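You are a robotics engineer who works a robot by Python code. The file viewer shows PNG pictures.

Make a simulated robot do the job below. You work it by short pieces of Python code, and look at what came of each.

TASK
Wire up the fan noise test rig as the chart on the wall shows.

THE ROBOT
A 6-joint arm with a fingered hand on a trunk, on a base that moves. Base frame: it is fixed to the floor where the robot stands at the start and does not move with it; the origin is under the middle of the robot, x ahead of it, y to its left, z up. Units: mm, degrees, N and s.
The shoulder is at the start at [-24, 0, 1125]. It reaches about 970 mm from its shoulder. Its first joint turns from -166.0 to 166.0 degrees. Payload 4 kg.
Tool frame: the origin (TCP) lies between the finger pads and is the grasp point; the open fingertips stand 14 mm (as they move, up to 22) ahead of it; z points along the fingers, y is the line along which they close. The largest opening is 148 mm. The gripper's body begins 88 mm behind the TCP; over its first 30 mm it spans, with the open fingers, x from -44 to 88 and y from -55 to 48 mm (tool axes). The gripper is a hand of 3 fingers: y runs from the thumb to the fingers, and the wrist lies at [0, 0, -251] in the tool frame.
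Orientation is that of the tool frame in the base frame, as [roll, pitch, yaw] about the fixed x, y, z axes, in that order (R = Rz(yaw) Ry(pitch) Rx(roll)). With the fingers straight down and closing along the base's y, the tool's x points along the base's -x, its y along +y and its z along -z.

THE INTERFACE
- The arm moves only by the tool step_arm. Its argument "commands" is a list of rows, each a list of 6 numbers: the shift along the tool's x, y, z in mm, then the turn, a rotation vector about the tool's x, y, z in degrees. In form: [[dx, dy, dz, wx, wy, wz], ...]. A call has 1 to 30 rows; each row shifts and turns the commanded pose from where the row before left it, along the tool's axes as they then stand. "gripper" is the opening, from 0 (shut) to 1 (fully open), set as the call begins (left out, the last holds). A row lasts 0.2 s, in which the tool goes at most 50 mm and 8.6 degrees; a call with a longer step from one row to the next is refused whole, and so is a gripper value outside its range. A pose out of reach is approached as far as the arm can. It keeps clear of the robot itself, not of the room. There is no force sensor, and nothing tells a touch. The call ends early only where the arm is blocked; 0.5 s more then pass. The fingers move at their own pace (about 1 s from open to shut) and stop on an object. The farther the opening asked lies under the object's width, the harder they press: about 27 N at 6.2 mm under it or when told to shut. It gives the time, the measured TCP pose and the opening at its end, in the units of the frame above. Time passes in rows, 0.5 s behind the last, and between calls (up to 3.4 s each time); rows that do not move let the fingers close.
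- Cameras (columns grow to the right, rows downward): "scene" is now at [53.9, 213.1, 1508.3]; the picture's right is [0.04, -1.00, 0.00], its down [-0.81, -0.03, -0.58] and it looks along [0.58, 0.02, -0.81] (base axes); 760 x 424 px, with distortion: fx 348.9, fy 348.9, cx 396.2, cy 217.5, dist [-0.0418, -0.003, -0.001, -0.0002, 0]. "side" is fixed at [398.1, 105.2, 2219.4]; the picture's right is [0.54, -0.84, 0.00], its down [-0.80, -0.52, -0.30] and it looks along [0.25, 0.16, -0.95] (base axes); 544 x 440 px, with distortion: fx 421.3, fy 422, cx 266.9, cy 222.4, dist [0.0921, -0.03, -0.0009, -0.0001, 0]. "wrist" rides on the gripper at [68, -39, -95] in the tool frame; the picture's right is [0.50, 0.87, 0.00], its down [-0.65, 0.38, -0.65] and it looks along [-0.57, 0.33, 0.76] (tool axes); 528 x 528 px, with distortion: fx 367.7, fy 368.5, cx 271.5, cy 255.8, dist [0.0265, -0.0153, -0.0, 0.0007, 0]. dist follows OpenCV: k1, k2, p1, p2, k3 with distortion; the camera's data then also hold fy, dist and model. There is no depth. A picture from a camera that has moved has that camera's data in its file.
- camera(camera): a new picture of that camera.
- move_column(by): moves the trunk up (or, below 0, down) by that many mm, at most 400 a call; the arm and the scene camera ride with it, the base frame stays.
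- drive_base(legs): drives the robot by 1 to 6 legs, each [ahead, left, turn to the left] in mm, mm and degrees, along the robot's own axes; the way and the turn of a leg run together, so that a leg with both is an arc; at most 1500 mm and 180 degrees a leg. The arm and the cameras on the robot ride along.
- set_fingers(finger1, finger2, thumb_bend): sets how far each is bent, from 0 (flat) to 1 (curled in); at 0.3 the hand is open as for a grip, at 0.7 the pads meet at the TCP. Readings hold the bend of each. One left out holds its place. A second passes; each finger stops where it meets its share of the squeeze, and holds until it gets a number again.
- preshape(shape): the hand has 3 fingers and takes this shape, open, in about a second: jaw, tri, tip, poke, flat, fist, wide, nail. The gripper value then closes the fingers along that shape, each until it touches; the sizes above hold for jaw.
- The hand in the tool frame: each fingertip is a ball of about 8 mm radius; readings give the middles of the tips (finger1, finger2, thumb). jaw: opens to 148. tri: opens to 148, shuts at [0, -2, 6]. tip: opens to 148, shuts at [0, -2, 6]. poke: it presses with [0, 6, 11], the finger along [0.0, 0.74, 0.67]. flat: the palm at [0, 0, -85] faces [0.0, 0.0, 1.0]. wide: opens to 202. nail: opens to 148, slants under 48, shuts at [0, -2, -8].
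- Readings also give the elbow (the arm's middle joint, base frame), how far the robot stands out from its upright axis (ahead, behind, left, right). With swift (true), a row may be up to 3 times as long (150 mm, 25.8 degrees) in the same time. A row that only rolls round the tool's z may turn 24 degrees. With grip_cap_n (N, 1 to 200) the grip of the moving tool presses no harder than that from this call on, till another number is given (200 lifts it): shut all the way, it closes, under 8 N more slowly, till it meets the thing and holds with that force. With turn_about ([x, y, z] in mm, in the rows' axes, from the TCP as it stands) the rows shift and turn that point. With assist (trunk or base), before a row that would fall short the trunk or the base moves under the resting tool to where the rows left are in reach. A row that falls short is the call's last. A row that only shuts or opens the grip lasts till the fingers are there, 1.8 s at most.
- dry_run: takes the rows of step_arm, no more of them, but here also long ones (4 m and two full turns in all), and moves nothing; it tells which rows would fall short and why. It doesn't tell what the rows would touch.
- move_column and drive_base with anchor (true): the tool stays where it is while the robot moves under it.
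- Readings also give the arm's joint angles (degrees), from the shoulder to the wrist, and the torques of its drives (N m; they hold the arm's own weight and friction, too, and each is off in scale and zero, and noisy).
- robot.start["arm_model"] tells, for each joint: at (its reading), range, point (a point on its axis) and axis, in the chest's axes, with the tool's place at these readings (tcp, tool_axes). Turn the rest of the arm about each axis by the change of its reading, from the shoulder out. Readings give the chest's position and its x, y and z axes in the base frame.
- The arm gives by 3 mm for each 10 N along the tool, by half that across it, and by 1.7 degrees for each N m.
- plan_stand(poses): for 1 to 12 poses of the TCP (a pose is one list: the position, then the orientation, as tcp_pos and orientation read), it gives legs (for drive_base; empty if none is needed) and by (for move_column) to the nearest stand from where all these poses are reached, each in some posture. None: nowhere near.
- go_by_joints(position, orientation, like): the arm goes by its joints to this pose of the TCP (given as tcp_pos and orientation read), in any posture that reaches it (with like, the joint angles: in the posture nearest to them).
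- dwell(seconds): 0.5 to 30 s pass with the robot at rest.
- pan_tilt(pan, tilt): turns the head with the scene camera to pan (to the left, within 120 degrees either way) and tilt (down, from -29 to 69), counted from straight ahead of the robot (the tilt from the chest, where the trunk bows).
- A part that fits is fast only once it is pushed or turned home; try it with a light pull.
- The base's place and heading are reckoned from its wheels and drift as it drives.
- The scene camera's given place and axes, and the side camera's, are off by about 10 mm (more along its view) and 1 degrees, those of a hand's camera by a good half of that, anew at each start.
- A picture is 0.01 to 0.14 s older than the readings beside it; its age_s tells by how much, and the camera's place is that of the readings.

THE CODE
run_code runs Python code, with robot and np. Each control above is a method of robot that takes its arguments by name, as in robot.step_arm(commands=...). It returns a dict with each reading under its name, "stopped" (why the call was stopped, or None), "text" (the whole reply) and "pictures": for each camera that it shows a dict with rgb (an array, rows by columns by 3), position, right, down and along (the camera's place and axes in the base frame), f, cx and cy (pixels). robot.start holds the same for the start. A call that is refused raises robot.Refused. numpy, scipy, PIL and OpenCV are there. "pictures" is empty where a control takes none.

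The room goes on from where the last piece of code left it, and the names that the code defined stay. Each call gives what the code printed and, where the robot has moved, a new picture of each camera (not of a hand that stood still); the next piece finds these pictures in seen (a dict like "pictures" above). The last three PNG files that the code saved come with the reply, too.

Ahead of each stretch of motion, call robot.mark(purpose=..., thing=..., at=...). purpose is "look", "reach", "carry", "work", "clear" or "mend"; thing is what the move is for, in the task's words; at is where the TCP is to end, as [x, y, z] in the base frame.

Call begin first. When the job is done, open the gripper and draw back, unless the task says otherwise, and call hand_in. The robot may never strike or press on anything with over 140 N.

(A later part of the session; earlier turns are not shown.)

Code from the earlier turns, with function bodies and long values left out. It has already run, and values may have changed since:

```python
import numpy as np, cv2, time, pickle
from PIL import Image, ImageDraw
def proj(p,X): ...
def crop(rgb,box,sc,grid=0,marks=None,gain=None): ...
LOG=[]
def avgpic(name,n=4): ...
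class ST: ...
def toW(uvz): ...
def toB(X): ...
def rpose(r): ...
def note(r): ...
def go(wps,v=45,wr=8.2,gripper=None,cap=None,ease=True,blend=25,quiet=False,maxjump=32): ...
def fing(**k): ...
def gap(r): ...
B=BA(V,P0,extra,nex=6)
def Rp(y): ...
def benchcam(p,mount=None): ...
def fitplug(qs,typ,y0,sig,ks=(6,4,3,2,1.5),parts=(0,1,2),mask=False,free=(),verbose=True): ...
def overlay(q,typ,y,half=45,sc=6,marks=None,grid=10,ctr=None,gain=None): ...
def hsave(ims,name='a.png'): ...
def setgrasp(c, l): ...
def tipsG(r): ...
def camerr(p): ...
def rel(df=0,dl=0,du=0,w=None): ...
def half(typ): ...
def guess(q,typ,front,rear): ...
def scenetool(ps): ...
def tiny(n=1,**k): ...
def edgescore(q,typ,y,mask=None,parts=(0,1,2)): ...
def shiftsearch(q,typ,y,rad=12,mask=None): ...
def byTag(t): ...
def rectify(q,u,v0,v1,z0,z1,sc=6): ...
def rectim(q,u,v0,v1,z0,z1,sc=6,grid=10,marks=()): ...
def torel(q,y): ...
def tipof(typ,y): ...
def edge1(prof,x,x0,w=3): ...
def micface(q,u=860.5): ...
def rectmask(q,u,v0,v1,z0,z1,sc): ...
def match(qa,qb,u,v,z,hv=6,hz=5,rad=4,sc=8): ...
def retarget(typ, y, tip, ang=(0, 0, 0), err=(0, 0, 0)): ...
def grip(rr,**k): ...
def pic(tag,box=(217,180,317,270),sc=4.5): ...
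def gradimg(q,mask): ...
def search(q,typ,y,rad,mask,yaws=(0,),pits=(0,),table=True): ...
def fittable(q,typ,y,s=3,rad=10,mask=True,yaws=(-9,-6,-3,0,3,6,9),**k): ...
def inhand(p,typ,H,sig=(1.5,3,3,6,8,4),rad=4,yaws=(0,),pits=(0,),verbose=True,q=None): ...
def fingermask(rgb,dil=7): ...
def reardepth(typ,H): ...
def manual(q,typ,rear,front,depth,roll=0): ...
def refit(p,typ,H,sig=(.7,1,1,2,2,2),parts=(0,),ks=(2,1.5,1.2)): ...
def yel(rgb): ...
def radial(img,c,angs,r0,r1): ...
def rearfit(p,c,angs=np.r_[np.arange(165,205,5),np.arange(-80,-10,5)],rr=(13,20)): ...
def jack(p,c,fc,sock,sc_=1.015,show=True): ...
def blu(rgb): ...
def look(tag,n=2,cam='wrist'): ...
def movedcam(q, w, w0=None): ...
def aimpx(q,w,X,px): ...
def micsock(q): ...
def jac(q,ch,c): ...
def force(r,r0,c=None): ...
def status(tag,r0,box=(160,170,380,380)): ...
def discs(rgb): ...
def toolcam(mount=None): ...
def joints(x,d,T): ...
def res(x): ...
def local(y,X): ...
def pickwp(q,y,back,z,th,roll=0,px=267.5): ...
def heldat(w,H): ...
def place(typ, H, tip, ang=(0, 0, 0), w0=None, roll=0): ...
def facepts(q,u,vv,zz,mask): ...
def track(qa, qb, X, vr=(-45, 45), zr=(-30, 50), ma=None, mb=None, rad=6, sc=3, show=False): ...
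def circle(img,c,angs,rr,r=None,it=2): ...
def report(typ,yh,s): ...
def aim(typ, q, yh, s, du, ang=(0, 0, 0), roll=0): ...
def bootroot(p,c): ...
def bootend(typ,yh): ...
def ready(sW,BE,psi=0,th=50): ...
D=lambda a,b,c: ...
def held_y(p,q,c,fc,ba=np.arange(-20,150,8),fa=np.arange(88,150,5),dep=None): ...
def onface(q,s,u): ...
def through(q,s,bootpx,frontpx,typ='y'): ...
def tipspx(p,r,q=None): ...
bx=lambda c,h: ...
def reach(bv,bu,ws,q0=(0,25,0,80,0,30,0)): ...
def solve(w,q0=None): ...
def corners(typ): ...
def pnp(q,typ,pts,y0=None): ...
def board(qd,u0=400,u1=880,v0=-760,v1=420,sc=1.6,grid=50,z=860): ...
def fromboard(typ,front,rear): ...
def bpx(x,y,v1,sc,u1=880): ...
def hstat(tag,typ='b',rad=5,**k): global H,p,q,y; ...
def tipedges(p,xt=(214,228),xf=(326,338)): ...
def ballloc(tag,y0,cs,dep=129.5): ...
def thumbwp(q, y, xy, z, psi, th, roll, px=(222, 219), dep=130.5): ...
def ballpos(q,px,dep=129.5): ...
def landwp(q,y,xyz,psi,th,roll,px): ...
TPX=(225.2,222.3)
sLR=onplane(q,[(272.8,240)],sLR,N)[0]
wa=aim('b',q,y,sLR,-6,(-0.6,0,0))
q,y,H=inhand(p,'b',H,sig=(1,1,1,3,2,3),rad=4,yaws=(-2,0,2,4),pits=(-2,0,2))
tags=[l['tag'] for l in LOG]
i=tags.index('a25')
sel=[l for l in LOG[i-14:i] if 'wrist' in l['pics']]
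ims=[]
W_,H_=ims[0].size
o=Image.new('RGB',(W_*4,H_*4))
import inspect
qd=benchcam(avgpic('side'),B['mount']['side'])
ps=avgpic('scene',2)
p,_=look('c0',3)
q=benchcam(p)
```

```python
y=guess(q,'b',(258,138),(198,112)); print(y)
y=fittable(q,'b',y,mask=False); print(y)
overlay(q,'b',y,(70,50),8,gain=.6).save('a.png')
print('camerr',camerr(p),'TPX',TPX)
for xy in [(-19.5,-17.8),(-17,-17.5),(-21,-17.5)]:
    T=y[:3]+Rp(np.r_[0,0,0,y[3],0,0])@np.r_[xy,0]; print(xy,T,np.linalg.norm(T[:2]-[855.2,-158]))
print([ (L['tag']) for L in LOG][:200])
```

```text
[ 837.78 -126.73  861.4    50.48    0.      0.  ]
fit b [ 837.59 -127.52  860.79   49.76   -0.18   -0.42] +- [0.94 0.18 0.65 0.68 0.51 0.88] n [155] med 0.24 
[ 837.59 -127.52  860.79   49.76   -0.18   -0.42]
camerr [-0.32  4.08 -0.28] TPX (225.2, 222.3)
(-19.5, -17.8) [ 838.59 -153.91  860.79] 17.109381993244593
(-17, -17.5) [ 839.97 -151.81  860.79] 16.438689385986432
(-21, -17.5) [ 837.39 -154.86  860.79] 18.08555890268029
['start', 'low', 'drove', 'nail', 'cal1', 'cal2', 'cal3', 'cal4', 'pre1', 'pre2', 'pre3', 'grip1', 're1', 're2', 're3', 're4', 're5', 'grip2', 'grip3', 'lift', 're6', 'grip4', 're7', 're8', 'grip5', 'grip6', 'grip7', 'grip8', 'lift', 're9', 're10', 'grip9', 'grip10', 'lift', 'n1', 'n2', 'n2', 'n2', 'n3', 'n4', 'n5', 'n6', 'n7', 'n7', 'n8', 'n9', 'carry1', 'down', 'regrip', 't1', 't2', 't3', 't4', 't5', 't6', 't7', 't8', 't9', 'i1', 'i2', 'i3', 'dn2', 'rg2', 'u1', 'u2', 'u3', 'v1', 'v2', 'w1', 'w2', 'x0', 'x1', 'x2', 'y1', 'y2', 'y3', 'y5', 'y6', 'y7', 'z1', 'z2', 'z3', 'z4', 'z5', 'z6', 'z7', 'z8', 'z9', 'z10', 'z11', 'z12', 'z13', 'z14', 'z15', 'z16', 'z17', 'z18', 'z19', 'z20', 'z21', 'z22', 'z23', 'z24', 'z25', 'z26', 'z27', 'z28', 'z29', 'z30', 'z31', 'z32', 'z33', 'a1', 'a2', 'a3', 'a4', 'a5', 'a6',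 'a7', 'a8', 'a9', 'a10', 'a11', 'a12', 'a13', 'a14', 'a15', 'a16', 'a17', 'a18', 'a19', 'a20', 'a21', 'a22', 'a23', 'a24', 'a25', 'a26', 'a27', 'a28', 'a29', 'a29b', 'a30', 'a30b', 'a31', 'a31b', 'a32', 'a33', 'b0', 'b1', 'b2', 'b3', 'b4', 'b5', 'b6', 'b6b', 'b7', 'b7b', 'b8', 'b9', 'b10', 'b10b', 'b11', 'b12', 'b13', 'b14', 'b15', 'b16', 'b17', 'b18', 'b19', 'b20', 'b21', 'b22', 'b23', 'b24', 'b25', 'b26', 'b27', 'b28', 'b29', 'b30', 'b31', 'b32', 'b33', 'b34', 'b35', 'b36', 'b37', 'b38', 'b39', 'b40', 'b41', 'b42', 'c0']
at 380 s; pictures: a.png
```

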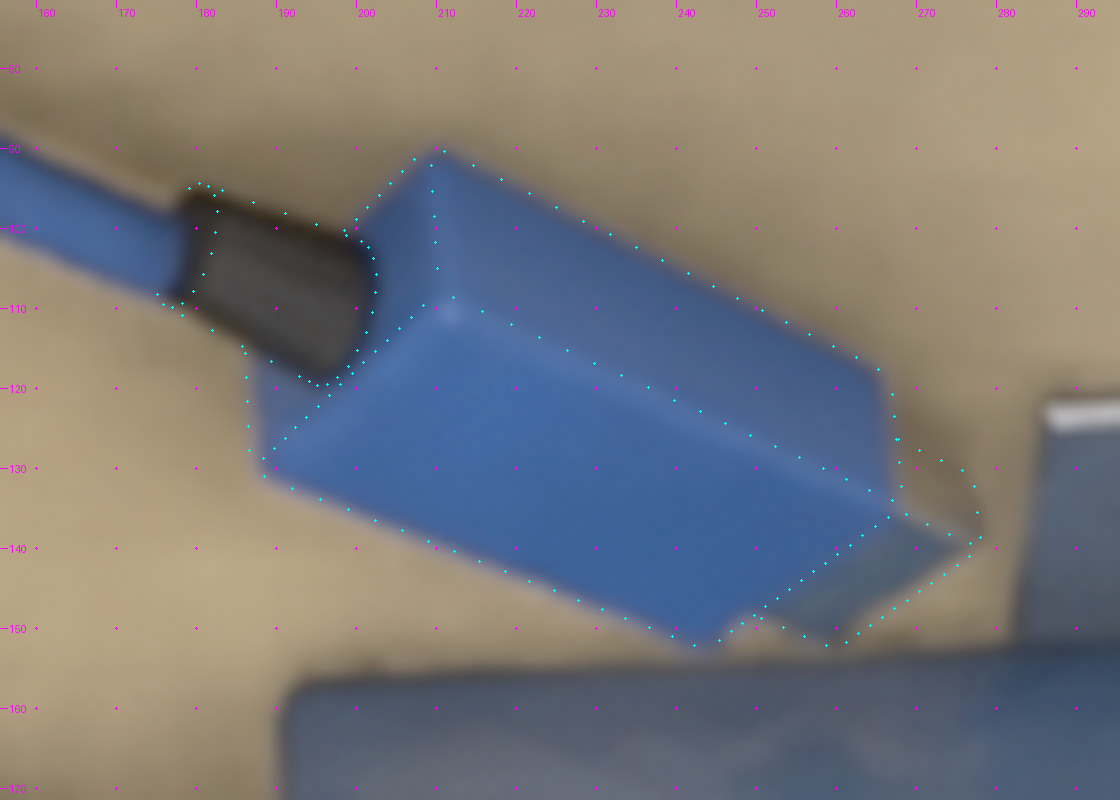

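```python
for L in LOG:
    t=L['tag']
    if t[0]=='a' and t[1:2].isdigit():
        r=L['r'] if 'r' in L else None
        if r is None: print(L.keys()); break
        print(t,r['time'],np.round(L.get('w',np.zeros(6)),1),r['bend'],np.round(np.array(r['fingertips']).ravel(),1))
```

```text
a1 221.6 [ 566.6   -9.2  897.5 -127.1   35.     0. ] [0.7, 1.0, 0.57] [ 16.5   8.4  -8.3  17.9 -10.  -44.5   0.7 -18.5  -8.5]
a2 223.1 [ 558.3  -17.7  869.3 -128.7   28.     3.5] [0.7, 1.0, 0.57] [ 16.5   8.4  -8.3  17.9 -10.  -44.5   0.7 -18.5  -8.5]
a3 224.3 [ 558.3  -17.7  869.3 -128.7   28.     3.5] [0.72, 1.0, 0.61] [ 10.3   5.6  -5.6  17.9 -10.  -44.5  -0.6 -14.4  -5.7]
a4 226.7 [ 558.3  -14.7  899.3 -126.7   31.     1.5] [0.72, 1.0, 0.6] [  7.1   3.3  -1.3  17.9 -10.  -44.5   0.5 -17.5  -5.1]
a5 231.3 [787.  206.2 912.1   9.   26.5   0. ] [0.72, 1.0, 0.6] [  7.1   3.3  -1.3  17.9 -10.  -44.5   0.5 -17.5  -5.1]
a6 233.8 [790.  244.  870.2   9.   38.    0. ] [0.73, 1.0, 0.6] [  5.7   3.2  -1.5  17.9 -10.  -44.5   0.5 -17.5  -5.1]
a7 235.4 [816.9 248.  904.3   1.3  38.3   0. ] [0.72, 1.0, 0.6] [  7.2   2.2  -0.8  17.9 -10.  -44.5   0.5 -17.5  -5.1]
a8 237.3 [829.6 248.5 906.4   0.3  36.1   0. ] [0.72, 1.0, 0.6] [  7.2   2.2  -0.8  17.9 -10.  -44.5   0.5 -17.5  -5.1]
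a9 238.0 [832.1 248.8 905.6   0.3  36.1   0. ] [0.72, 1.0, 0.6] [  7.2   2.2  -0.8  17.9 -10.  -44.5   0.5 -17.5  -5.1]
a10 239.5 [832.1 248.8 905.6   0.3  36.1   0. ] [0.63, 1.0, 0.57] [ 18.2  11.5   4.9  17.9 -10.  -44.5  -0.3 -22.5  -4.5]
a11 239.5 [832.1 248.8 905.6   0.3  36.1   0. ] [0.63, 1.0, 0.57] [ 18.2  11.5   4.9  17.9 -10.  -44.5  -0.3 -22.5  -4.5]
a12 243.4 [791.2 242.4 909.1   0.   50.    0. ] [0.71, 0.71, 0.7] [ 6.9  4.5  1.8 -6.4  3.7  2.1 -0.1 -5.7  2.2]
a13 246.1 [815.2 243.  890.1   0.   50.    0. ] [0.7, 0.7, 0.7] [ 7.1  4.6  4.4 -7.8  4.2  4.9 -0.3 -5.8  4.6]
a14 246.1 [815.2 243.  890.1   0.   50.    0. ] [0.7, 0.7, 0.7] [ 7.1  4.6  4.4 -7.8  4.2  4.9 -0.3 -5.8  4.6]
a15 249.1 [802.6 229.4 896.5  19.6  36.    0. ] [0.7, 0.97, 0.57] [ 15.9   8.3  -7.9  15.1  -9.1 -40.7  -0.1 -19.5  -8.3]
a16 250.6 [820.  238.3 869.6  20.3  36.    0. ] [0.7, 1.0, 0.57] [ 15.9   8.3  -7.9  18.5  -9.7 -46.   -0.1 -19.5  -8.3]
a17 254.9 [813.  242.5 904.   -3.   36.    0. ] [0.71, 1.0, 0.69] [  9.6   3.5  -1.3  18.5  -9.7 -46.    0.5  -3.7  -3.5]
a18 260.1 [802.5 229.7 896.5  20.5  35.    0. ] [0.7, 0.95, 0.58] [ 15.2   9.8  -7.5  13.8  -7.5 -39.2  -0.6 -18.2  -7.5]
a19 261.6 [821.1 237.  868.7  20.9  33.    0. ] [0.7, 1.0, 0.58] [ 15.2   9.8  -7.5  16.7 -10.2 -46.1  -0.6 -18.2  -7.5]
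a20 262.9 [821.1 237.  868.7  20.9  33.    0. ] [0.72, 1.0, 0.65] [ 11.5   7.5  -7.6  16.7 -10.2 -46.1   0.5 -10.4  -1.6]
a21 264.9 [814.  243.  904.5   0.   36.    0. ] [0.7, 1.0, 0.68] [ 14.3   8.9  -4.8  16.7 -10.2 -46.1  -0.3  -6.7  -3. ]
a22 266.3 [818.9 239.2 902.7 -14.8  34.7  -0. ] [0.7, 1.0, 0.68] [ 13.5   8.5  -4.3  16.7 -10.2 -46.1  -0.3  -6.7  -3. ]
a23 268.0 [828.3 238.5 903.3 -16.7  33.6   0. ] [0.7, 1.0, 0.68] [ 15.    6.7  -3.7  16.7 -10.2 -46.1  -0.3  -6.7  -3. ]
a24 269.1 [829.8 240.8 906.3 -16.7  33.6   0. ] [0.7, 1.0, 0.68] [ 15.7   8.3  -4.   16.7 -10.2 -46.1  -0.3  -6.7  -3. ]
a25 270.4 [829.8 240.8 906.3 -16.7  33.6   0. ] [0.63, 1.0, 0.62] [ 21.7  13.    0.1  16.7 -10.2 -46.1   0.5 -16.6  -2.3]
a26 273.8 [811.9 240.6 892.1   1.5  37.    0. ] [0.61, 1.0, 0.63] [ 22.   11.5   8.8  16.7 -10.2 -46.1  -0.6 -11.4  -5.2]
a27 274.4 [811.9 240.6 892.1   1.5  37.    0. ] [0.66, 1.0, 0.64] [ 14.5   8.3   5.8  16.7 -10.2 -46.1  -0.3 -12.3  -0.9]
a28 275.6 [811.9 240.6 892.1   1.5  37.    0. ] [0.68, 1.0, 0.68] [  8.5   6.8   7.2  16.7 -10.2 -46.1   0.3  -6.7  -0.6]
a29 277.2 [825.9 242.1 892.1   1.5  37.    0. ] [0.69, 1.0, 0.68] [  8.7   6.    5.9  16.7 -10.2 -46.1  -0.2  -2.8  -4.2]
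a29b 277.2 [825.9 242.1 892.1   1.5  37.    0. ] [0.69, 1.0, 0.68] [  8.7   6.    5.9  16.7 -10.2 -46.1  -0.2  -2.8  -4.2]
a30 278.5 [831.9 242.6 892.9   1.5  37.    0. ] [0.67, 1.0, 0.69] [ 11.    4.5   8.4  16.7 -10.2 -46.1  -0.2  -5.6   0.6]
a30b 278.5 [831.9 242.6 892.9   1.5  37.    0. ] [0.67, 1.0, 0.69] [ 11.    4.5   8.4  16.7 -10.2 -46.1  -0.2  -5.6   0.6]
a31 279.6 [836.9 243.6 893.1   1.5  37.    0. ] [0.7, 1.0, 0.67] [  6.4   3.7   6.4  16.7 -10.2 -46.1   0.3  -5.5  -5. ]
a31b 279.6 [836.9 243.6 893.1   1.5  37.    0. ] [0.7, 1.0, 0.67] [  6.4   3.7   6.4  16.7 -10.2 -46.1   0.3  -5.5  -5. ]
a32 280.8 [836.9 243.6 893.1   1.5  37.    0. ] [0.57, 1.0, 0.57] [ 27.5  15.9   6.   16.7 -10.2 -46.1   0.9 -26.3  -2. ]
a33 283.0 [ 795.  205. 1000.  -17.   22.    0.] [0.57, 1.0, 0.57] [ 27.8  16.8   5.9  16.7 -10.2 -46.1  -0.4 -24.8  -2.4]
at 380 s; pictures: none, as the robot has not moved
```

```python
for L in LOG[:80]:
    t=L['tag']; r=L['r']
    if 'fingertips' in r: print(t,r['time'],np.round(L.get('w',np.zeros(6)),0),r.get('shape'),r['width'],r['bend'],np.round(np.array(r['fingertips']).ravel(),1))
```

```text
67, 1.0, 0.35] [ 10.5   6.2   6.1  17.8 -10.8 -45.3  -0.6 -15.9   6.1]
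lift 47.5 [ 467.  -68.  878. -186.   28.    0.] fingers 10.4 [0.67, 1.0, 0.35] [ 10.5   6.2   6.1  17.8 -10.8 -45.3  -0.6 -15.9   6.1]
re6 48.5 [ 466.  -66.  870. -186.   28.    0.] fingers 10.4 [0.67, 1.0, 0.35] [ 10.5   6.2   6.1  17.8 -10.8 -45.3  -0.6 -15.9   6.1]
grip4 49.8 [ 466.  -66.  870. -186.   28.    0.] fingers 4.3 [0.73, 1.0, 0.35] [  0.5   1.2   1.6  17.8 -10.8 -45.3   0.4 -17.3   6. ]
re7 55.6 [ 466.  -66.  884. -186.   28.    0.] fingers 13.9 [0.64, 0.95, 0.68] [ 16.4   9.7   6.1  19.3 -11.  -35.4  -0.1 -14.    5.5]
re8 57.1 [ 467.  -64.  868. -189.   28.    0.] fingers 12.8 [0.65, 1.0, 0.35] [ 15.4  10.5   6.3  18.3 -10.5 -45.4  -0.1 -14.    5.5]
grip5 58.7 [ 467.  -64.  868. -189.   28.    0.] fingers 11.6 [0.66, 1.0, 0.35] [ 13.5   9.1   5.5  18.3 -10.5 -45.4  -0.1 -14.    5.5]
grip6 60.1 [ 467.  -64.  868. -189.   28.    0.] fingers 8.8 [0.67, 1.0, 0.35] [ 10.7   6.3   6.2  18.3 -10.5 -45.4  -0.1 -14.    5.5]
grip7 60.1 [ 467.  -64.  868. -189.   28.    0.] fingers 8.8 [0.67, 1.0, 0.35] [ 10.7   6.3   6.2  18.3 -10.5 -45.4  -0.1 -14.    5.5]
grip8 60.9 [ 467.  -64.  868. -189.   28.    0.] fingers 7.4 [0.68, 1.0, 0.35] [ 14.2   4.3   3.7  18.3 -10.5 -45.4  -0.1 -14.    5.5]
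lift 62.0 [ 467.  -64.  880. -189.   28.    0.] fingers 6.7 [0.69, 1.0, 0.35] [  9.1   6.    5.1  18.3 -10.5 -45.4  -0.1 -14.    5.5]
re9 62.8 [ 467.  -64.  880. -189.   28.    0.] fingers 10.3 [0.66, 1.0, 0.35] [ 13.1   7.8   4.9  18.3 -10.5 -45.4  -0.1 -14.    5.5]
re10 63.9 [ 465.  -62.  869. -186.   28.    0.] fingers 10.1 [0.66, 1.0, 0.35] [ 13.1   7.8   4.9  18.3 -10.5 -45.4  -0.1 -14.    5.5]
grip9 65.2 [ 465.  -62.  869. -186.   28.    0.] fingers 5.1 [0.7, 1.0, 0.35] [  7.1   4.3   5.3  18.3 -10.5 -45.4   0.6 -15.5   6. ]
grip10 65.8 [ 465.  -62.  869. -186.   28.    0.] fingers 5.1 [0.7, 1.0, 0.35] [  7.2   3.3   4.1  18.3 -10.5 -45.4   0.6 -15.5   6. ]
lift 66.7 [ 465.  -62.  881. -186.   28.    0.] fingers 7.3 [0.68, 1.0, 0.35] [  8.2   6.4   7.5  18.3 -10.5 -45.4  -0.4 -14.9   6.3]
n1 74.0 [ 466.  -62.  878. -186.   28.    0.] fingers 17.9 [0.7, 1.0, 0.57] [ 16.3  10.4  -7.7  17.9 -10.1 -46.    0.1 -19.2  -8.7]
n2 75.1 [ 466.  -61.  872. -186.   28.    0.] fingers 17.8 [0.7, 1.0, 0.57] [ 16.3  10.4  -7.7  17.9 -10.1 -46.    0.1 -19.2  -8.7]
n2 75.8 [ 466.  -61.  870. -186.   28.    0.] fingers 17.9 [0.7, 1.0, 0.57] [ 16.3  10.4  -7.7  17.9 -10.1 -46.    0.1 -19.2  -8.7]
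n2 76.3 [ 466.  -61.  868. -186.   28.    0.] fingers 17.7 [0.7, 1.0, 0.57] [ 16.3  10.4  -7.7  17.9 -10.1 -46.    0.1 -19.2  -8.7]
n3 76.8 [ 466.  -61.  866. -186.   28.    0.] fingers 17.5 [0.7, 1.0, 0.57] [ 16.1  10.   -8.9  17.9 -10.1 -46.    0.8 -18.4  -9.2]
n4 77.8 [ 466.  -61.  866. -186.   28.    0.] nail 0.8 [0.72, 0.8, 0.63] [ 11.1   7.9  -6.1   3.   -0.1 -14.3  -0.3 -10.6  -5.8]
n5 80.8 [ 455.  -60.  886. -216.    0.    0.] nail 25.4 [0.68, 0.69, 0.56] [ 18.1  11.2  -8.5 -17.5   9.9  -8.2   0.1 -21.6  -8.1]
n6 83.0 [ 456.  -62.  878. -154.    0.    0.] nail 25.4 [0.68, 0.69, 0.56] [ 18.1  11.2  -8.5 -17.5   9.9  -8.2   0.1 -21.6  -8.1]
n7 84.0 [ 454.  -62.  871. -154.    0.    0.] nail 25.4 [0.68, 0.69, 0.56] [ 18.1  11.2  -8.5 -17.5   9.9  -8.2   0.1 -21.6  -8.1]
n7 84.5 [ 454.  -62.  868. -154.    0.    0.] nail 25.4 [0.68, 0.69, 0.56] [ 18.1  11.2  -8.5 -17.5   9.9  -8.2   0.1 -21.6  -8.1]
n8 85.6 [ 454.  -62.  868. -154.    0.    0.] nail 11.7 [0.71, 0.74, 0.59] [ 12.8   7.8  -7.5  -7.3   5.2  -6.8  -0.5 -17.3  -8.4]
n9 87.1 [ 454.  -62.  884. -154.    0.    0.] nail 10.5 [0.73, 0.75, 0.59] [ 10.6   6.7 -10.4  -4.    5.   -9.3  -0.3 -15.6  -7.9]
carry1 92.6 [735. 335. 895.  30.   0.   0.] nail 10.3 [0.74, 0.75, 0.59] [ 10.6   6.7 -10.4  -4.    5.   -9.3   0.4 -15.2  -8.4]
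down 96.8 [735. 335. 868.  30.   0.   0.] nail 10.3 [0.74, 0.75, 0.59] [  8.9   6.  -10.4  -5.2   6.1  -8.9   0.4 -15.2  -8.4]
regrip 101.9 [728. 335. 892.   0.  33.   0.] fingers 18.0 [0.7, 0.95, 0.57] [ 16.3  10.   -8.4  13.   -6.7 -38.5   0.3 -19.1  -8.6]
t1 103.0 [733. 335. 869.  -1.  33.   0.] fingers 17.6 [0.7, 1.0, 0.57] [ 15.6   9.6  -7.7  18.1 -10.1 -45.7   0.3 -19.1  -8.6]
t2 103.9 [733. 335. 869.  -1.  33.   0.] fingers 13.4 [0.71, 1.0, 0.59] [ 13.5   8.4  -7.3  18.1 -10.1 -45.7   0.7 -16.5  -7. ]
t3 104.7 [733. 335. 869.  -1.  33.   0.] fingers 13.4 [0.71, 1.0, 0.59] [ 13.5   8.4  -7.3  18.1 -10.1 -45.7   0.7 -16.5  -7. ]
t4 105.1 [733. 335. 870.  -1.  33.   0.] fingers 13.4 [0.71, 1.0, 0.59] [ 13.5   8.4  -7.3  18.1 -10.1 -45.7   0.7 -16.5  -7. ]
t5 106.4 [733. 335. 870.  -1.  33.   0.] fingers 7.7 [0.72, 1.0, 0.62] [ 10.3   6.2  -6.1  18.1 -10.1 -45.7   0.1 -13.8  -5. ]
t6 107.3 [733. 335. 870.  -1.  33.   0.] fingers 7.1 [0.72, 1.0, 0.62] [  9.8   5.   -6.1  18.1 -10.1 -45.7   0.1 -13.8  -5. ]
t7 108.2 [733. 335. 882.  -1.  33.   0.] fingers 7.6 [0.72, 1.0, 0.61] [  9.8   5.   -6.1  18.1 -10.1 -45.7  -0.8 -15.   -3.6]
t8 109.8 [750. 338. 903.   0.  33.   0.] fingers 7.6 [0.72, 1.0, 0.62] [  9.8   5.   -6.1  18.1 -10.1 -45.7  -0.8 -15.   -3.6]
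t9 112.2 [750. 338. 903.   0.  33.   0.] fingers 7.6 [0.72, 1.0, 0.62] [  9.8   5.   -6.1  18.1 -10.1 -45.7  -0.8 -15.   -3.6]
i1 113.6 [800. 340. 902.   0.  40.   0.] fingers 7.6 [0.72, 1.0, 0.62] [  9.8   5.   -6.1  18.1 -10.1 -45.7  -0.8 -15.   -3.6]
i2 114.7 [820. 341. 906.  -1.  26.  -0.] fingers 7.5 [0.72, 1.0, 0.62] [  9.8   5.   -6.1  18.1 -10.1 -45.7  -0.8 -15.   -3.6]
i3 116.4 [838. 341. 905.  -1.  26.  -0.] fingers 6.8 [0.72, 1.0, 0.62] [ 10.3   3.7  -5.1  21.3 -13.3 -50.   -0.8 -15.   -3.6]
dn2 118.3 [750. 339. 872.   0.  26.   0.] fingers 6.6 [0.72, 1.0, 0.62] [ 10.3   3.7  -5.1  20.4 -12.1 -46.9   0.2 -15.5  -2.9]
rg2 126.2 [753. 339. 886.  -0.  26.   0.] fingers 12.2 [0.65, 0.91, 0.67] [ 14.8   7.8   5.7  19.4 -10.4 -28.1   0.  -13.7   6. ]
u1 128.7 [744. 337. 870.  -5.  38.   0.] fingers 10.7 [0.66, 1.0, 0.35] [ 13.9   7.9   6.1  18.1  -9.7 -45.6   0.  -13.7   6. ]
u2 130.0 [744. 337. 870.  -5.  38.   0.] fingers 3.4 [0.72, 1.0, 0.35] [  3.    2.6   2.   18.1  -9.7 -45.6   0.1 -15.1   7.4]
u3 130.8 [744. 337. 870.  -5.  38.   0.] fingers 0.7 [0.74, 1.0, 0.35] [  0.8  -0.7   0.2  18.1  -9.7 -45.6   0.1 -15.1   7.4]
v1 134.1 [744. 338. 884.  -4.  40.   0.] fingers 10.7 [0.66, 1.0, 0.64] [ 13.3   6.3   5.3  18.1  -9.7 -45.6  -0.2 -14.1  -1.1]
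v2 135.5 [747. 335. 869. -12.  40.   0.] fingers 10.9 [0.66, 1.0, 0.64] [ 13.3   6.3   5.3  18.1  -9.7 -45.6  -0.2 -14.1  -1.1]
w1 140.7 [746. 336. 875. -12.  38.   0.] fingers 18.5 [0.66, 1.0, 0.36] [ 13.3   6.6   6.2  17.7  -9.5 -44.5  -0.1 -23.9   5.8]
w2 146.4 [746. 336. 869. -12.  38.   0.] fingers 11.9 [0.66, 1.0, 0.35] [ 12.4   7.9   5.3  17.7  -9.6 -45.    0.4 -16.6   5.9]
x0 146.8 [746. 335. 870. -12.  38.   0.] fingers 11.9 [0.66, 1.0, 0.35] [ 12.4   7.9   5.3  17.7  -9.6 -45.    0.4 -16.6   5.9]
x1 147.9 [746. 335. 870. -12.  38.   0.] fingers 2.2 [0.71, 1.0, 0.69] [  6.1   6.3   3.   17.7  -9.6 -45.    1.1 -10.    4.8]
x2 148.4 [746. 335. 870. -12.  38.   0.] fingers 2.2 [0.71, 1.0, 0.69] [  6.1   6.3   3.   17.7  -9.6 -45.    1.1 -10.    4.8]
y1 156.2 [745. 336. 884. -12.  38.   0.] fingers 15.3 [0.7, 1.0, 0.58] [ 14.8   9.1  -7.9  17.6 -10.6 -46.   -0.3 -16.9  -7.7]
y2 157.2 [748. 336. 870. -17.  38.   0.] fingers 15.2 [0.71, 1.0, 0.58] [ 14.8   9.1  -7.9  17.6 -10.6 -46.   -0.3 -16.9  -7.7]
y3 158.5 [748. 336. 870. -17.  38.   0.] fingers 5.7 [0.7, 1.0, 0.67] [ 12.3   8.5  -4.2  17.6 -10.6 -46.   -0.3  -8.6  -0.6]
y5 158.5 [748. 336. 870. -17.  38.   0.] fingers 5.7 [0.7, 1.0, 0.67] [ 12.3   8.5  -4.2  17.6 -10.6 -46.   -0.3  -8.6  -0.6]
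y6 159.8 [748. 336. 882. -17.  38.   0.] fingers 4.2 [0.7, 1.0, 0.68] [ 13.2   9.   -3.8  17.6 -10.6 -46.   -0.1  -5.7  -2.4]
y7 161.1 [795. 339. 902.  -2.  33.   0.] fingers 4.1 [0.7, 1.0, 0.68] [ 13.4   8.4  -3.3  17.6 -10.6 -46.   -0.1  -5.7  -2.4]
z1 162.4 [821. 334. 906. -11.  37.   1.] fingers 4.1 [0.7, 1.0, 0.68] [ 14.1   8.1  -2.7  17.8 -10.6 -45.6  -0.1  -5.7  -2.4]
at 380 s; pictures: none, as the robot has not moved
```

```python
for L in LOG:
    t=L['tag']; r=L['r']
    if t[0]=='b' and t[1:2].isdigit() and 'fingertips' in r:
        T=np.array(r['fingertips']); pm,Rm=rpose(r); TB=toB(T@Rm.T+pm)
        print(t,r['time'],np.round(L.get('w',np.zeros(6)),1),r['bend'],np.round(T[[0,2]].ravel(),1),'z',np.round(TB[[0,2],2],1))
```

```text
b0 285.4 [ 796.4   -1.1 1000.   -17.5   22.     0. ] [0.57, 1.0, 0.57] [ 27.8  16.8   5.9  -0.4 -24.8  -2.4] z [984.8 993.7]
b1 291.2 [ 700.8 -446.1  912.    55.    34.     0. ] [0.58, 0.99, 0.35] [ 25.8  14.5   5.8  -0.5 -17.7   6.1] z [908.5 912. ]
b2 292.9 [ 713.4 -430.3  868.    55.5   34.     0. ] [0.6, 1.0, 0.35] [ 22.9  15.3   5.   -0.5 -17.7   6.1] z [869.2 870.3]
b3 294.5 [ 713.4 -430.3  866.5   55.5   34.     0. ] [0.63, 1.0, 0.35] [ 18.5  12.7   4.6  -0.4 -16.7   6.3] z [869.3 868.8]
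b4 295.6 [ 716.2 -426.2  882.5   55.5   34.     0. ] [0.62, 1.0, 0.35] [ 21.7   9.9   6.2   0.5 -18.9   5.9] z [878.8 881.2]
b5 298.2 [ 713.4 -430.3  867.    55.5   34.     0. ] [0.66, 1.0, 0.35] [ 10.9   8.    7.3   0.5 -18.9   5.9] z [871.1 869.8]
b6 299.6 [ 716.8 -425.4  885.    55.5   34.     0. ] [0.65, 1.0, 0.34] [ 13.    6.5  11.    0.1 -21.1   7.6] z [881.3 882.6]
b6b 299.6 [ 716.8 -425.4  885.    55.5   34.     0. ] [0.65, 1.0, 0.34] [ 13.    6.5  11.    0.1 -21.1   7.6] z [881.3 882.6]
b7 302.3 [ 801.4 -130.3  906.5   14.    35.     6.2] [0.67, 1.0, 0.35] [  8.7   3.1  10.    0.  -19.9   6.6] z [906.1 904. ]
b7b 302.3 [ 801.4 -130.3  906.5   14.    35.     6.2] [0.67, 1.0, 0.35] [  8.7   3.1  10.    0.  -19.9   6.6] z [906.1 904. ]
b8 305.6 [ 732.5 -345.   908.    68.    29.     0. ] [0.6, 0.74, 0.67] [22.9 12.6  5.8  0.2 -4.1 -0.9] z [907.1 918.3]
b9 308.7 [ 732.5 -345.   908.    68.    29.     0. ] [0.6, 0.91, 0.66] [ 23.2  13.3   5.8   0.6 -15.9   5.8] z [907.1 909.4]
b10 311.7 [ 741.5 -331.2  867.3   71.    29.     0. ] [0.65, 1.0, 0.35] [ 14.6   7.9   6.3   0.2 -16.3   5.8] z [869.9 870.5]
b10b 311.7 [ 741.5 -331.2  867.3   71.    29.     0. ] [0.65, 1.0, 0.35] [ 14.6   7.9   6.3   0.2 -16.3   5.8] z [869.9 870.5]
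b11 313.8 [ 772.  -215.   869.5   52.    33.     0. ] [0.65, 1.0, 0.35] [ 16.    5.5   7.3   0.2 -16.3   5.8] z [868.7 871.6]
b12 320.6 [ 796.  -110.   868.8    5.    36.     0. ] [0.65, 1.0, 0.35] [ 16.    5.5   7.3   0.2 -16.3   5.8] z [869.6 872.3]
b13 322.8 [ 812.5 -129.7  903.8   -4.3   33.9    0.7] [0.67, 1.0, 0.35] [ 13.9  -2.4   8.4   0.1 -15.5   5.9] z [900.1 905. ]
b14 326.2 [ 801.  -129.7  885.5   61.    34.     3. ] [0.61, 1.0, 0.35] [ 20.7  12.2   6.   -0.1 -17.3   5.8] z [887.2 887.2]
b15 327.7 [ 808.5 -127.7  868.8   62.1   34.     3. ] [0.61, 1.0, 0.35] [ 20.1  12.6   5.2  -0.4 -16.4   6.6] z [870.4 869.2]
b16 328.6 [ 808.5 -127.7  868.8   62.1   34.     3. ] [0.63, 1.0, 0.35] [ 16.   10.4   6.   -0.4 -16.4   6.6] z [871.  869.1]
b17 329.6 [ 808.5 -127.7  868.8   62.1   34.     3. ] [0.64, 1.0, 0.35] [ 16.2   9.    7.1  -0.4 -16.4   6.6] z [869.5 869.2]
b18 330.8 [ 808.5 -127.7  880.8   62.1   34.     3. ] [0.63, 1.0, 0.35] [ 17.2   6.6   8.9  -0.1 -17.3   4.7] z [877.5 881.1]
b19 331.8 [ 808.5 -127.7  880.8   62.1   34.     3. ] [0.63, 1.0, 0.35] [ 16.3   6.8   8.8  -0.1 -17.3   4.7] z [878. 881.]
b20 333.1 [ 808.5 -127.7  880.8   62.1   34.     3. ] [0.65, 1.0, 0.35] [ 14.6   8.2   6.8  -0.1 -17.3   4.7] z [881.  881.1]
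b21 334.6 [ 806.9 -132.   866.5   63.9   34.     2. ] [0.65, 1.0, 0.35] [ 14.8   8.9   6.7   0.3 -16.    6.3] z [868.9 868.3]
b22 335.7 [ 806.9 -132.   879.5   63.9   34.     2. ] [0.66, 1.0, 0.35] [ 14.4   5.5   6.    0.3 -19.7   7.1] z [880.5 878.4]
b23 338.6 [ 803. -132.  882.   -2.   34.    2.] [0.66, 1.0, 0.35] [ 14.4   5.5   6.    0.3 -19.7   7.1] z [882.1 880. ]
b24 340.1 [ 825.  -129.7  905.7   -4.9   32.5   -0.9] [0.66, 1.0, 0.35] [ 15.    6.1   6.    0.3 -19.7   7.1] z [906.2 905.5]
b25 341.5 [ 837.9 -129.3  905.    -4.9   32.5   -0.9] [0.68, 1.0, 0.35] [ 12.3   3.8   4.4  -0.7 -17.4   5.7] z [907.4 906.9]
b26 344.8 [ 829.2 -153.6  887.5   37.    34.     2. ] [0.59, 1.0, 0.35] [ 24.5  14.7   6.5  -0.7 -17.4   5.7] z [886.8 889.3]
b27 347.4 [ 837.3 -155.8  868.3   36.    34.     2. ] [0.64, 1.0, 0.35] [ 15.4   9.3   8.8   0.2 -16.5   7.2] z [869.3 869.7]
b28 350.9 [ 802.  -107.   867.5   -9.    42.     1. ] [0.64, 1.0, 0.35] [ 15.    7.3   7.9   0.2 -16.5   7.2] z [869.8 870.3]
b29 352.9 [ 828.7 -108.5  867.5  -13.    42.     1. ] [0.64, 1.0, 0.35] [ 14.7   5.   10.3   0.1 -14.4   4.4] z [871.8 877.6]
b30 354.9 [ 780. -125.  872.   -8.   38.    1.] [0.64, 1.0, 0.35] [ 12.7   6.3  11.3   0.1 -14.4   4.4] z [873.1 878.2]
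b31 359.6 [ 788.  -136.   885.5   -2.    34.     3. ] [0.6, 1.0, 0.67] [ 22.6  13.    6.4   0.3 -15.2   4.4] z [885.  887.7]
b32 362.5 [ 780.  -136.3  881.8   50.3   34.     6. ] [0.62, 1.0, 0.67] [ 21.2  11.5   5.9   0.3 -15.2   4.4] z [882.5 882.9]
b33 364.0 [ 786.2 -138.5  867.    50.6   34.     6. ] [0.62, 1.0, 0.67] [ 19.3  12.3   6.6   0.3 -15.2   4.4] z [869.7 869.5]
b34 364.7 [ 786.2 -138.5  867.6   50.6   34.     8.2] [0.62, 1.0, 0.67] [ 21.   10.    6.5   0.3 -15.2   4.4] z [870.  870.2]
b35 366.0 [ 786.2 -138.5  867.6   50.6   34.     8.2] [0.64, 1.0, 0.36] [ 16.    7.9   5.5   0.3 -15.2   4.4] z [871.9 870. ]
b36 368.3 [ 825.2 -132.9  903.    -5.3   32.5    8.2] [0.65, 1.0, 0.36] [ 15.7   7.5   5.7   0.3 -15.2   4.4] z [905.  903.2]
b37 371.7 [ 795.9 -144.   880.9   53.7   34.     8.5] [0.62, 1.0, 0.36] [ 20.1  11.8   5.9   0.3 -15.2   4.4] z [882.8 881.2]
b38 372.8 [ 797.2 -138.8  868.    53.3   34.     8.5] [0.62, 1.0, 0.67] [ 20.1  11.8   5.9   0.3 -15.2   4.4] z [871.5 869.8]
b39 374.9 [ 797.2 -138.8  867.1   53.3   34.     5.9] [0.64, 1.0, 0.67] [ 16.6   9.8   5.9   0.3 -15.2   4.4] z [870.3 869.2]
b40 376.4 [ 797.2 -138.8  867.1   53.3   34.     5.9] [0.65, 1.0, 0.35] [ 13.2   7.7   8.8   0.1 -16.5   4. ] z [869.1 869.7]
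b41 377.1 [ 797.2 -138.8  876.1   53.3   34.     5.9] [0.66, 1.0, 0.35] [ 14.2   5.7   8.   -0.3 -18.    5.7] z [876.6 876. ]
b42 379.6 [ 826.5 -131.4  906.8    2.4   33.3    4.6] [0.7, 1.0, 0.36] [  9.4   1.1   5.7   0.  -15.6   4.9] z [907.4 906.5]
at 380 s; pictures: none, as the robot has not moved
```

```python
def old(t,box=(180,160,360,300),sc=3.4):
    im=crop(byTag(t)['pics']['wrist']['rgb'],box,sc,grid=20,gain=.6); ImageDraw.Draw(im).text((5,im.height-14),t,fill=(255,255,0)); return im
hsave([old(t) for t in ['n3','n4','n9']],'a.png')
hsave([old(t) for t in ['a2','a3','a4']],'b.png')
hsave([old(t) for t in ['b38','b40','b41']],'c.png')
```

```text
at 380 s; pictures: a.png, b.png, c.png
```

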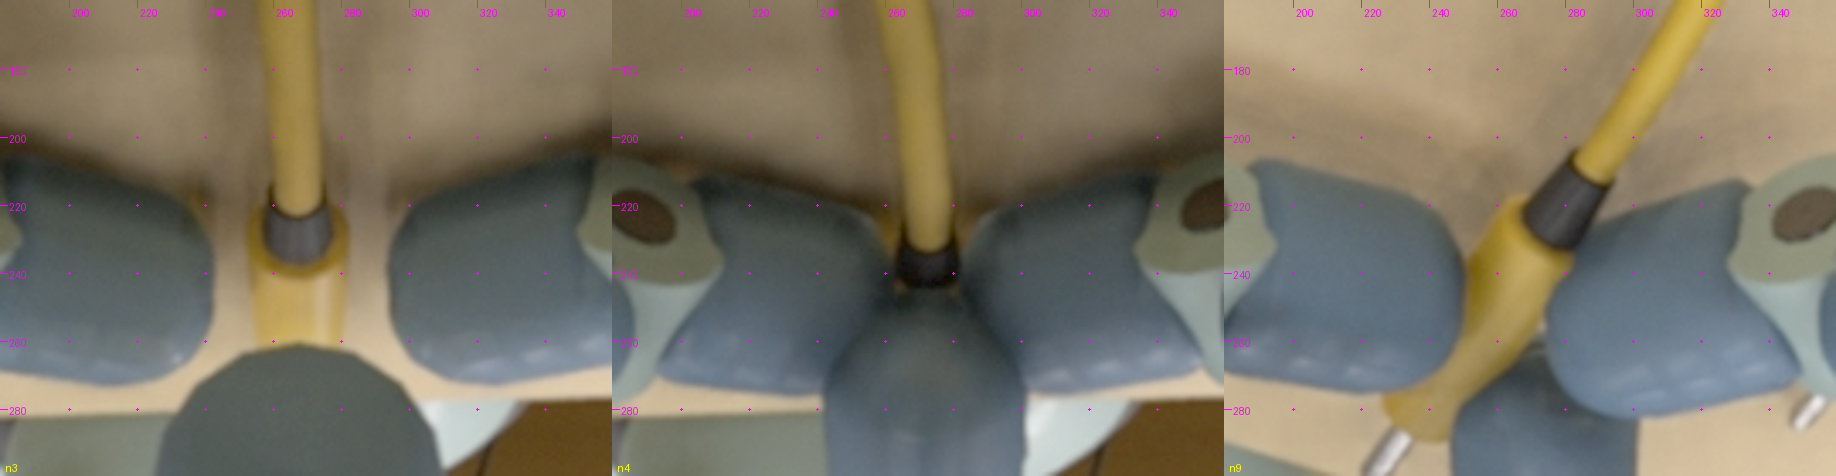

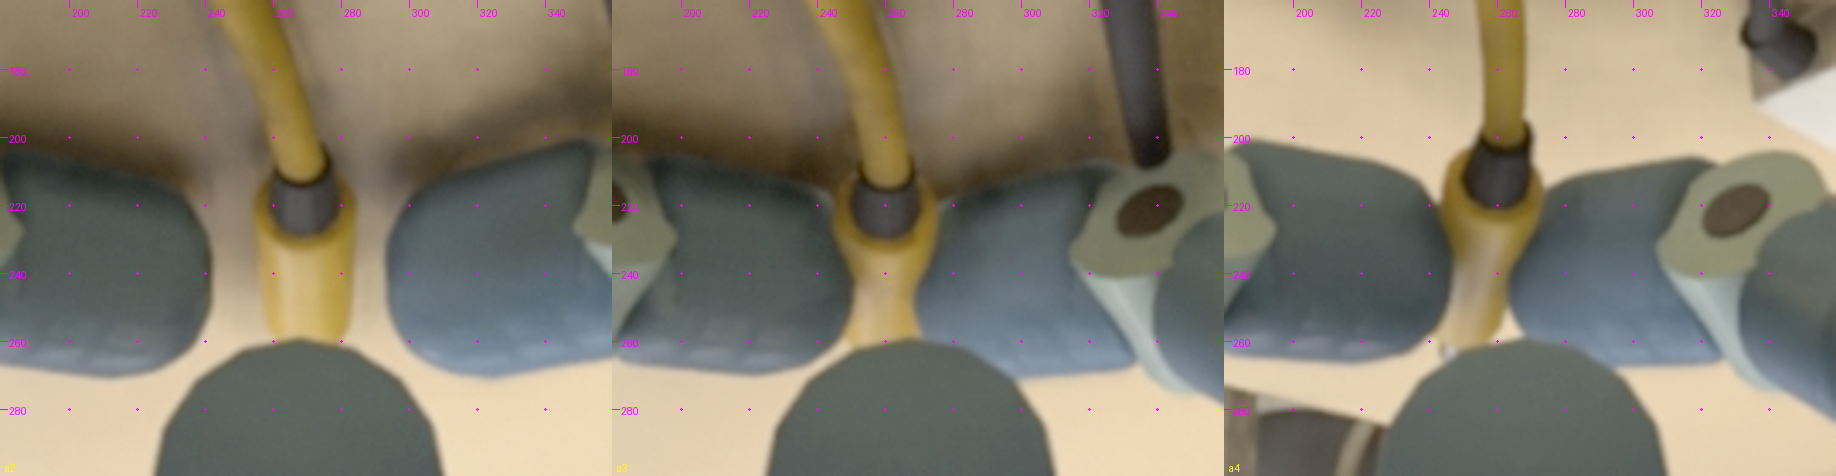

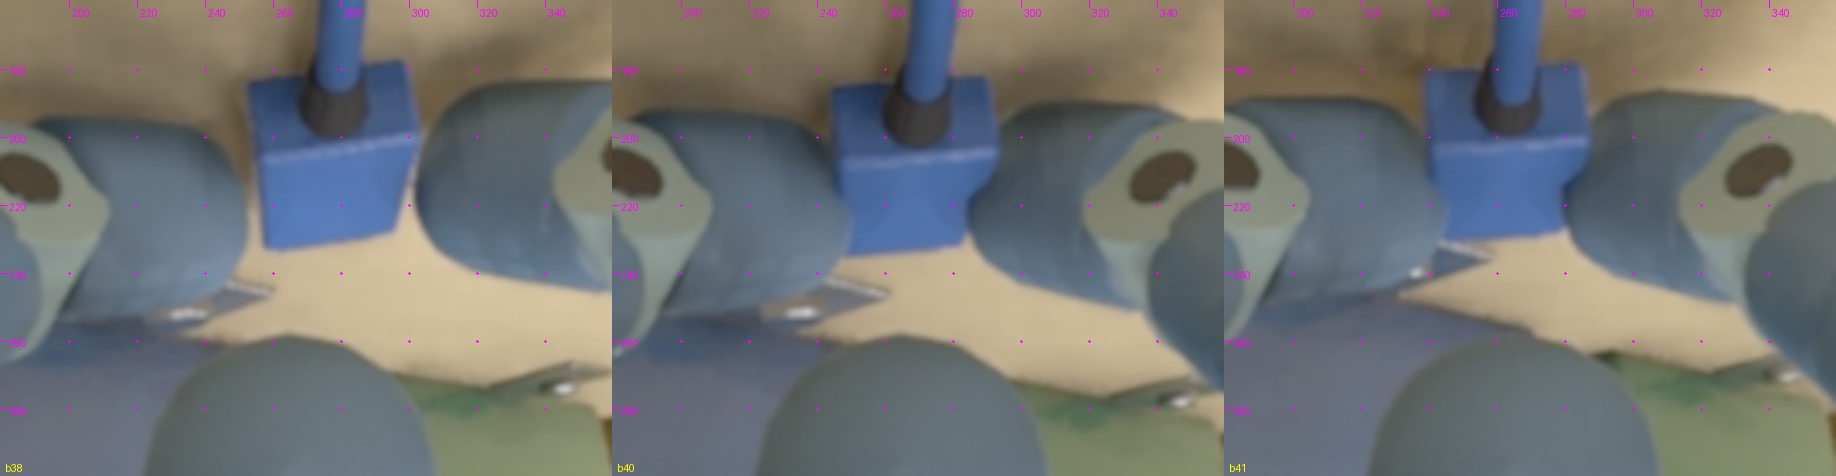

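```python
g=thumbwp(q,y,(-18,-18.0),868.8,44,34,3); print(g)
robot.mark(purpose='mend',thing='blue plug',at=list(np.round(toW(g[:3]),0)))
fing(finger1=0.595)
h=rel(-6,0,17,g)
go([h,g],v=14,wr=6,cap=7)
p,_=look('c1',2); q=benchcam(p)
y1=fittable(q,'b',y,mask=True,rad=6)
overlay(q,'b',y1,(80,55),7,gain=.6,ctr=(270,215)).save('a.png'); print(tipsG(ST.r).ravel(),tipedges(p))
```

```text
thumb [ 839.71 -152.89  864.13]
[ 830.69 -144.87  868.8    44.     34.      3.  ]
bend [0.63, 1.0, 0.36] tips [-10.4   18.59   5.3  -21.08  -1.11 -45.2   -7.8  -12.7    5.  ] gap 15.4 
t 383.4 10 rows; at [ 830.69 -144.87  868.8    44.     34.      3.  ] err [-1.05  3.53  1.79  0.08  0.06 -0.05] q [5.1, 27.5, 0.0, 76.3, 38.9, 49.3, -131.6]
fit b [ 838.95 -129.43  861.41   46.92   -0.02   -0.1 ] +- [0.56 0.64 0.31 0.78 0.39 0.83] n [82] med 0.19 
[-12.71  24.19   4.3  -21.08  -1.11 -45.2   -7.8  -12.7    5.  ] [193.98 182.09]
at 383 s; pictures: scene, wrist, side, a.png
```

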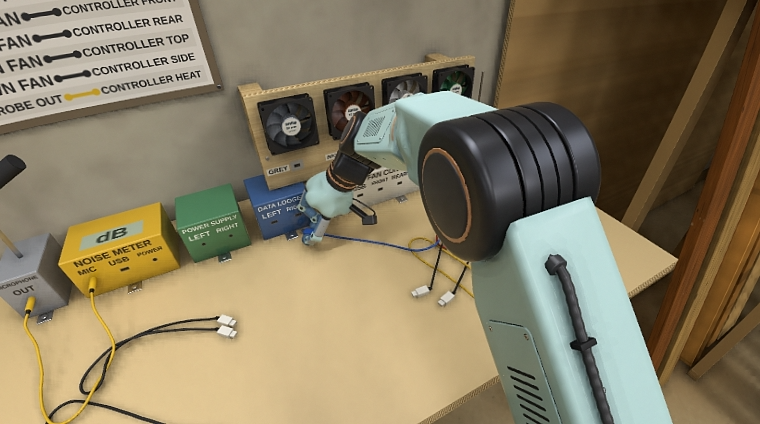

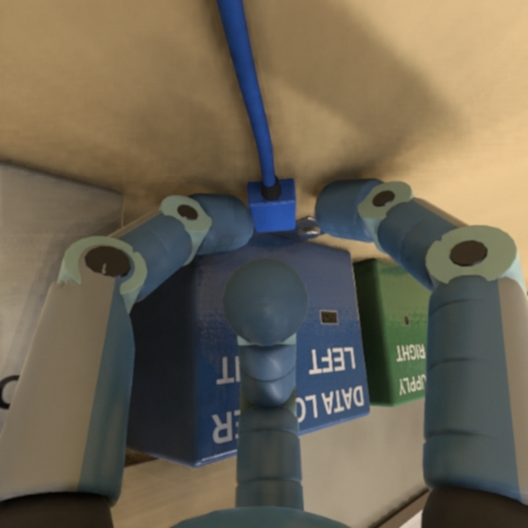

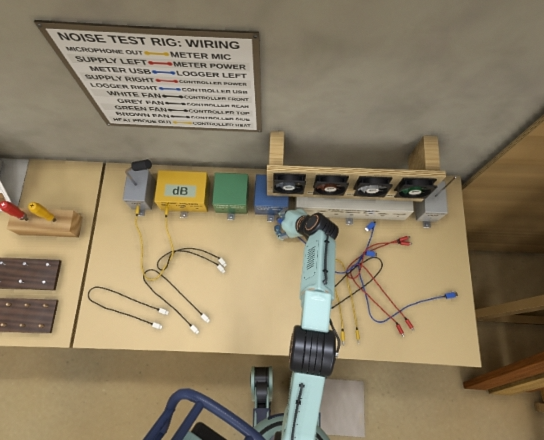

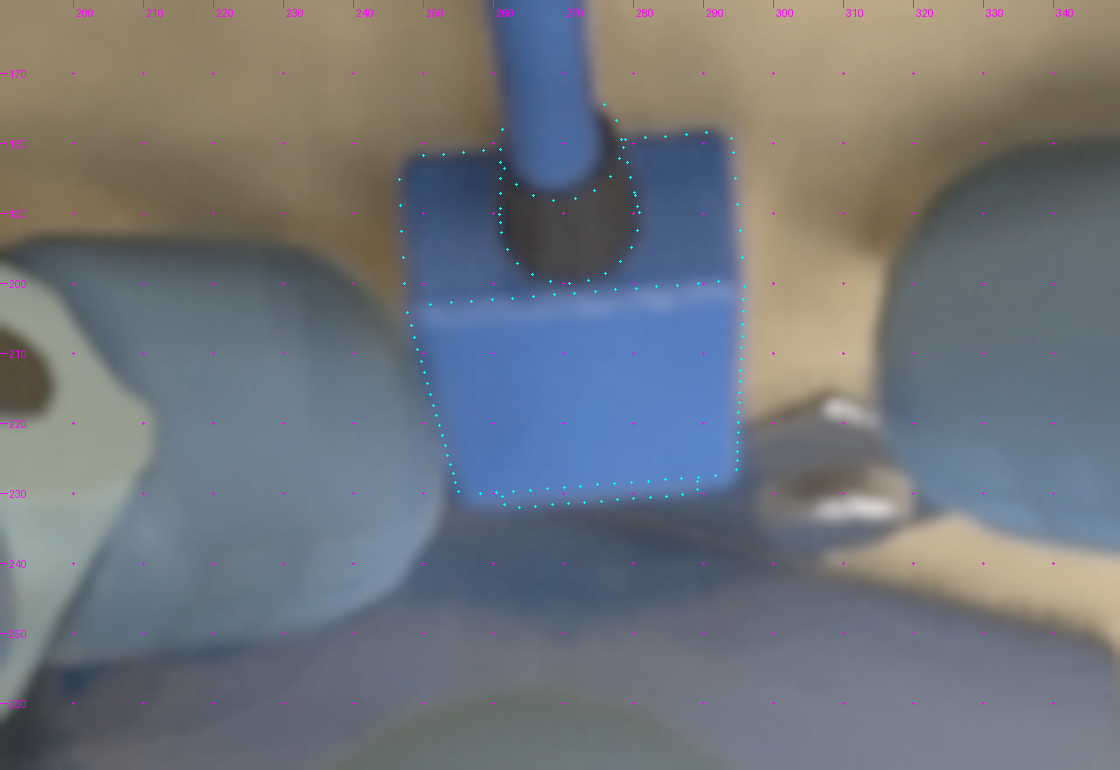

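```python
fing(finger1=0.668)
p,_=look('c2',1); im1=crop(p['rgb'],(200,160,340,270),5,grid=10,gain=.6)
if ST.r['bend'][0]<0.66:
    robot.mark(purpose='carry',thing='blue plug',at=list(np.round(toW([765,-125,869]),0)))
    go([[765,-125,869.3,40,34,3]],v=16,wr=6)
    p,_=look('c3',2); q=benchcam(p)
hsave([im1,crop(p['rgb'],(200,160,340,270),5,grid=10,gain=.6)],'a.png'); print(tipsG(ST.r).ravel())
```

```text
bend [0.63, 1.0, 0.36] tips [ -9.77  18.69   5.8  -21.08  -1.11 -45.2   -7.8  -12.7    5.  ] gap 15.5 
t 386.4 6 rows; at [ 765.  -125.   869.3   40.    34.     3. ] err [-0.52  2.48  1.69  0.23  0.19 -0.04] q [2.9, 16.6, 0.0, 95.6, 43.1, 39.4, -133.7]
[-10.27  14.01   6.7  -21.08  -1.11 -45.2   -7.94 -14.35   4.5 ]
at 386 s; pictures: scene, wrist, side, a.png
```

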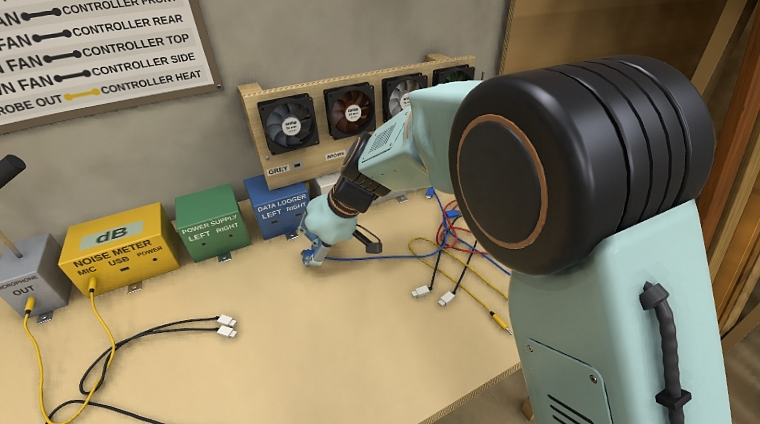

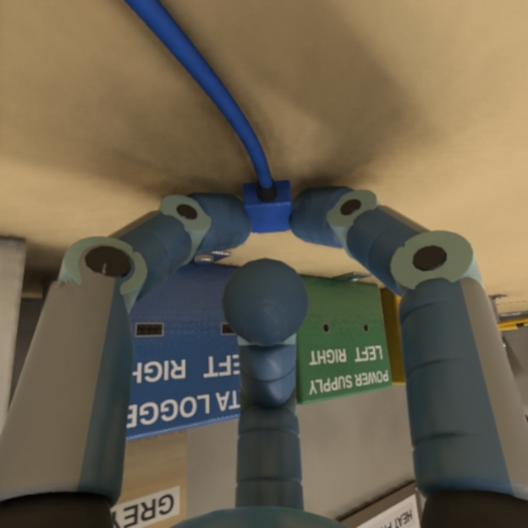

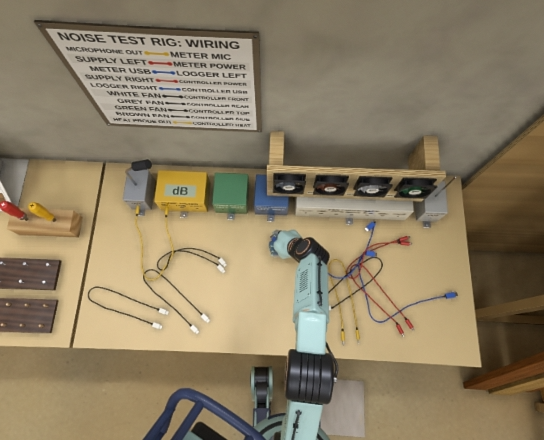

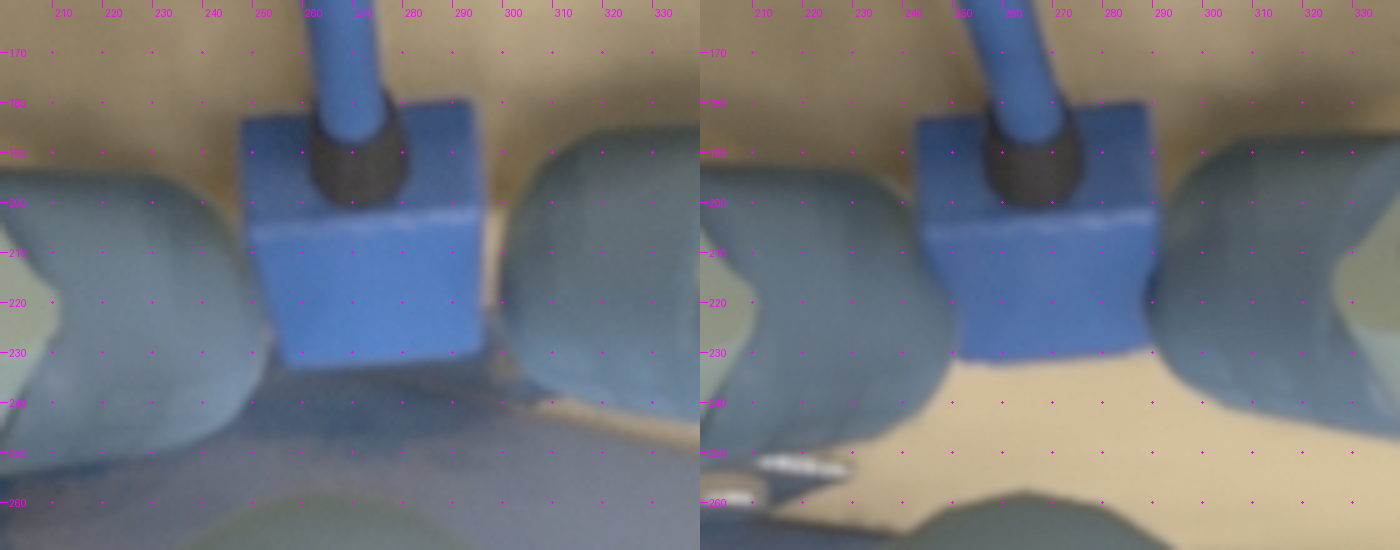

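```python
robot.mark(purpose='reach',thing='blue plug',at=list(np.round(toW([765,-125,869]),0)))
fing(finger1=0.60)
go([[758,-133,905,52,24,0]],v=22,wr=7,cap=200)
r=robot.preshape(shape='nail'); note(r)
grip(22.5)
fing(finger2=1.0)
setgrasp([-11,0,-8],[0,1,0]); print(ST.w)
p,_=look('c4',2); q=benchcam(p)
Image.fromarray(p['rgb']).resize((1056,1056),Image.BICUBIC).save('a.png')
```

```text
bend [0.63, 1.0, 0.35] tips [-12.09  17.26   5.6  -21.08  -1.11 -45.2   -7.46 -14.52   5.6 ] gap 16.1 
t 388.9 4 rows; at [ 758. -133.  905.   52.   24.    0.] err [-1.64  3.94  0.05  0.19 -0.13  0.03] q [1.2, 17.5, 0.0, 83.9, 24.4, 54.3, -127.0]
t 392.5 [-10.79  19.51  -7.7   22.64   0.21  -7.7  -12.07 -19.71  -8.  ]
bend [0.67, 0.93, 0.55] tips [-10.79  19.51  -7.7  -13.63  -0.21 -36.   -10.76 -18.84  -8.1 ] gap 22.4 
[ 752.98 -139.43  916.69   52.     24.      0.  ]
at 394 s; pictures: scene, wrist, side, a.png
```

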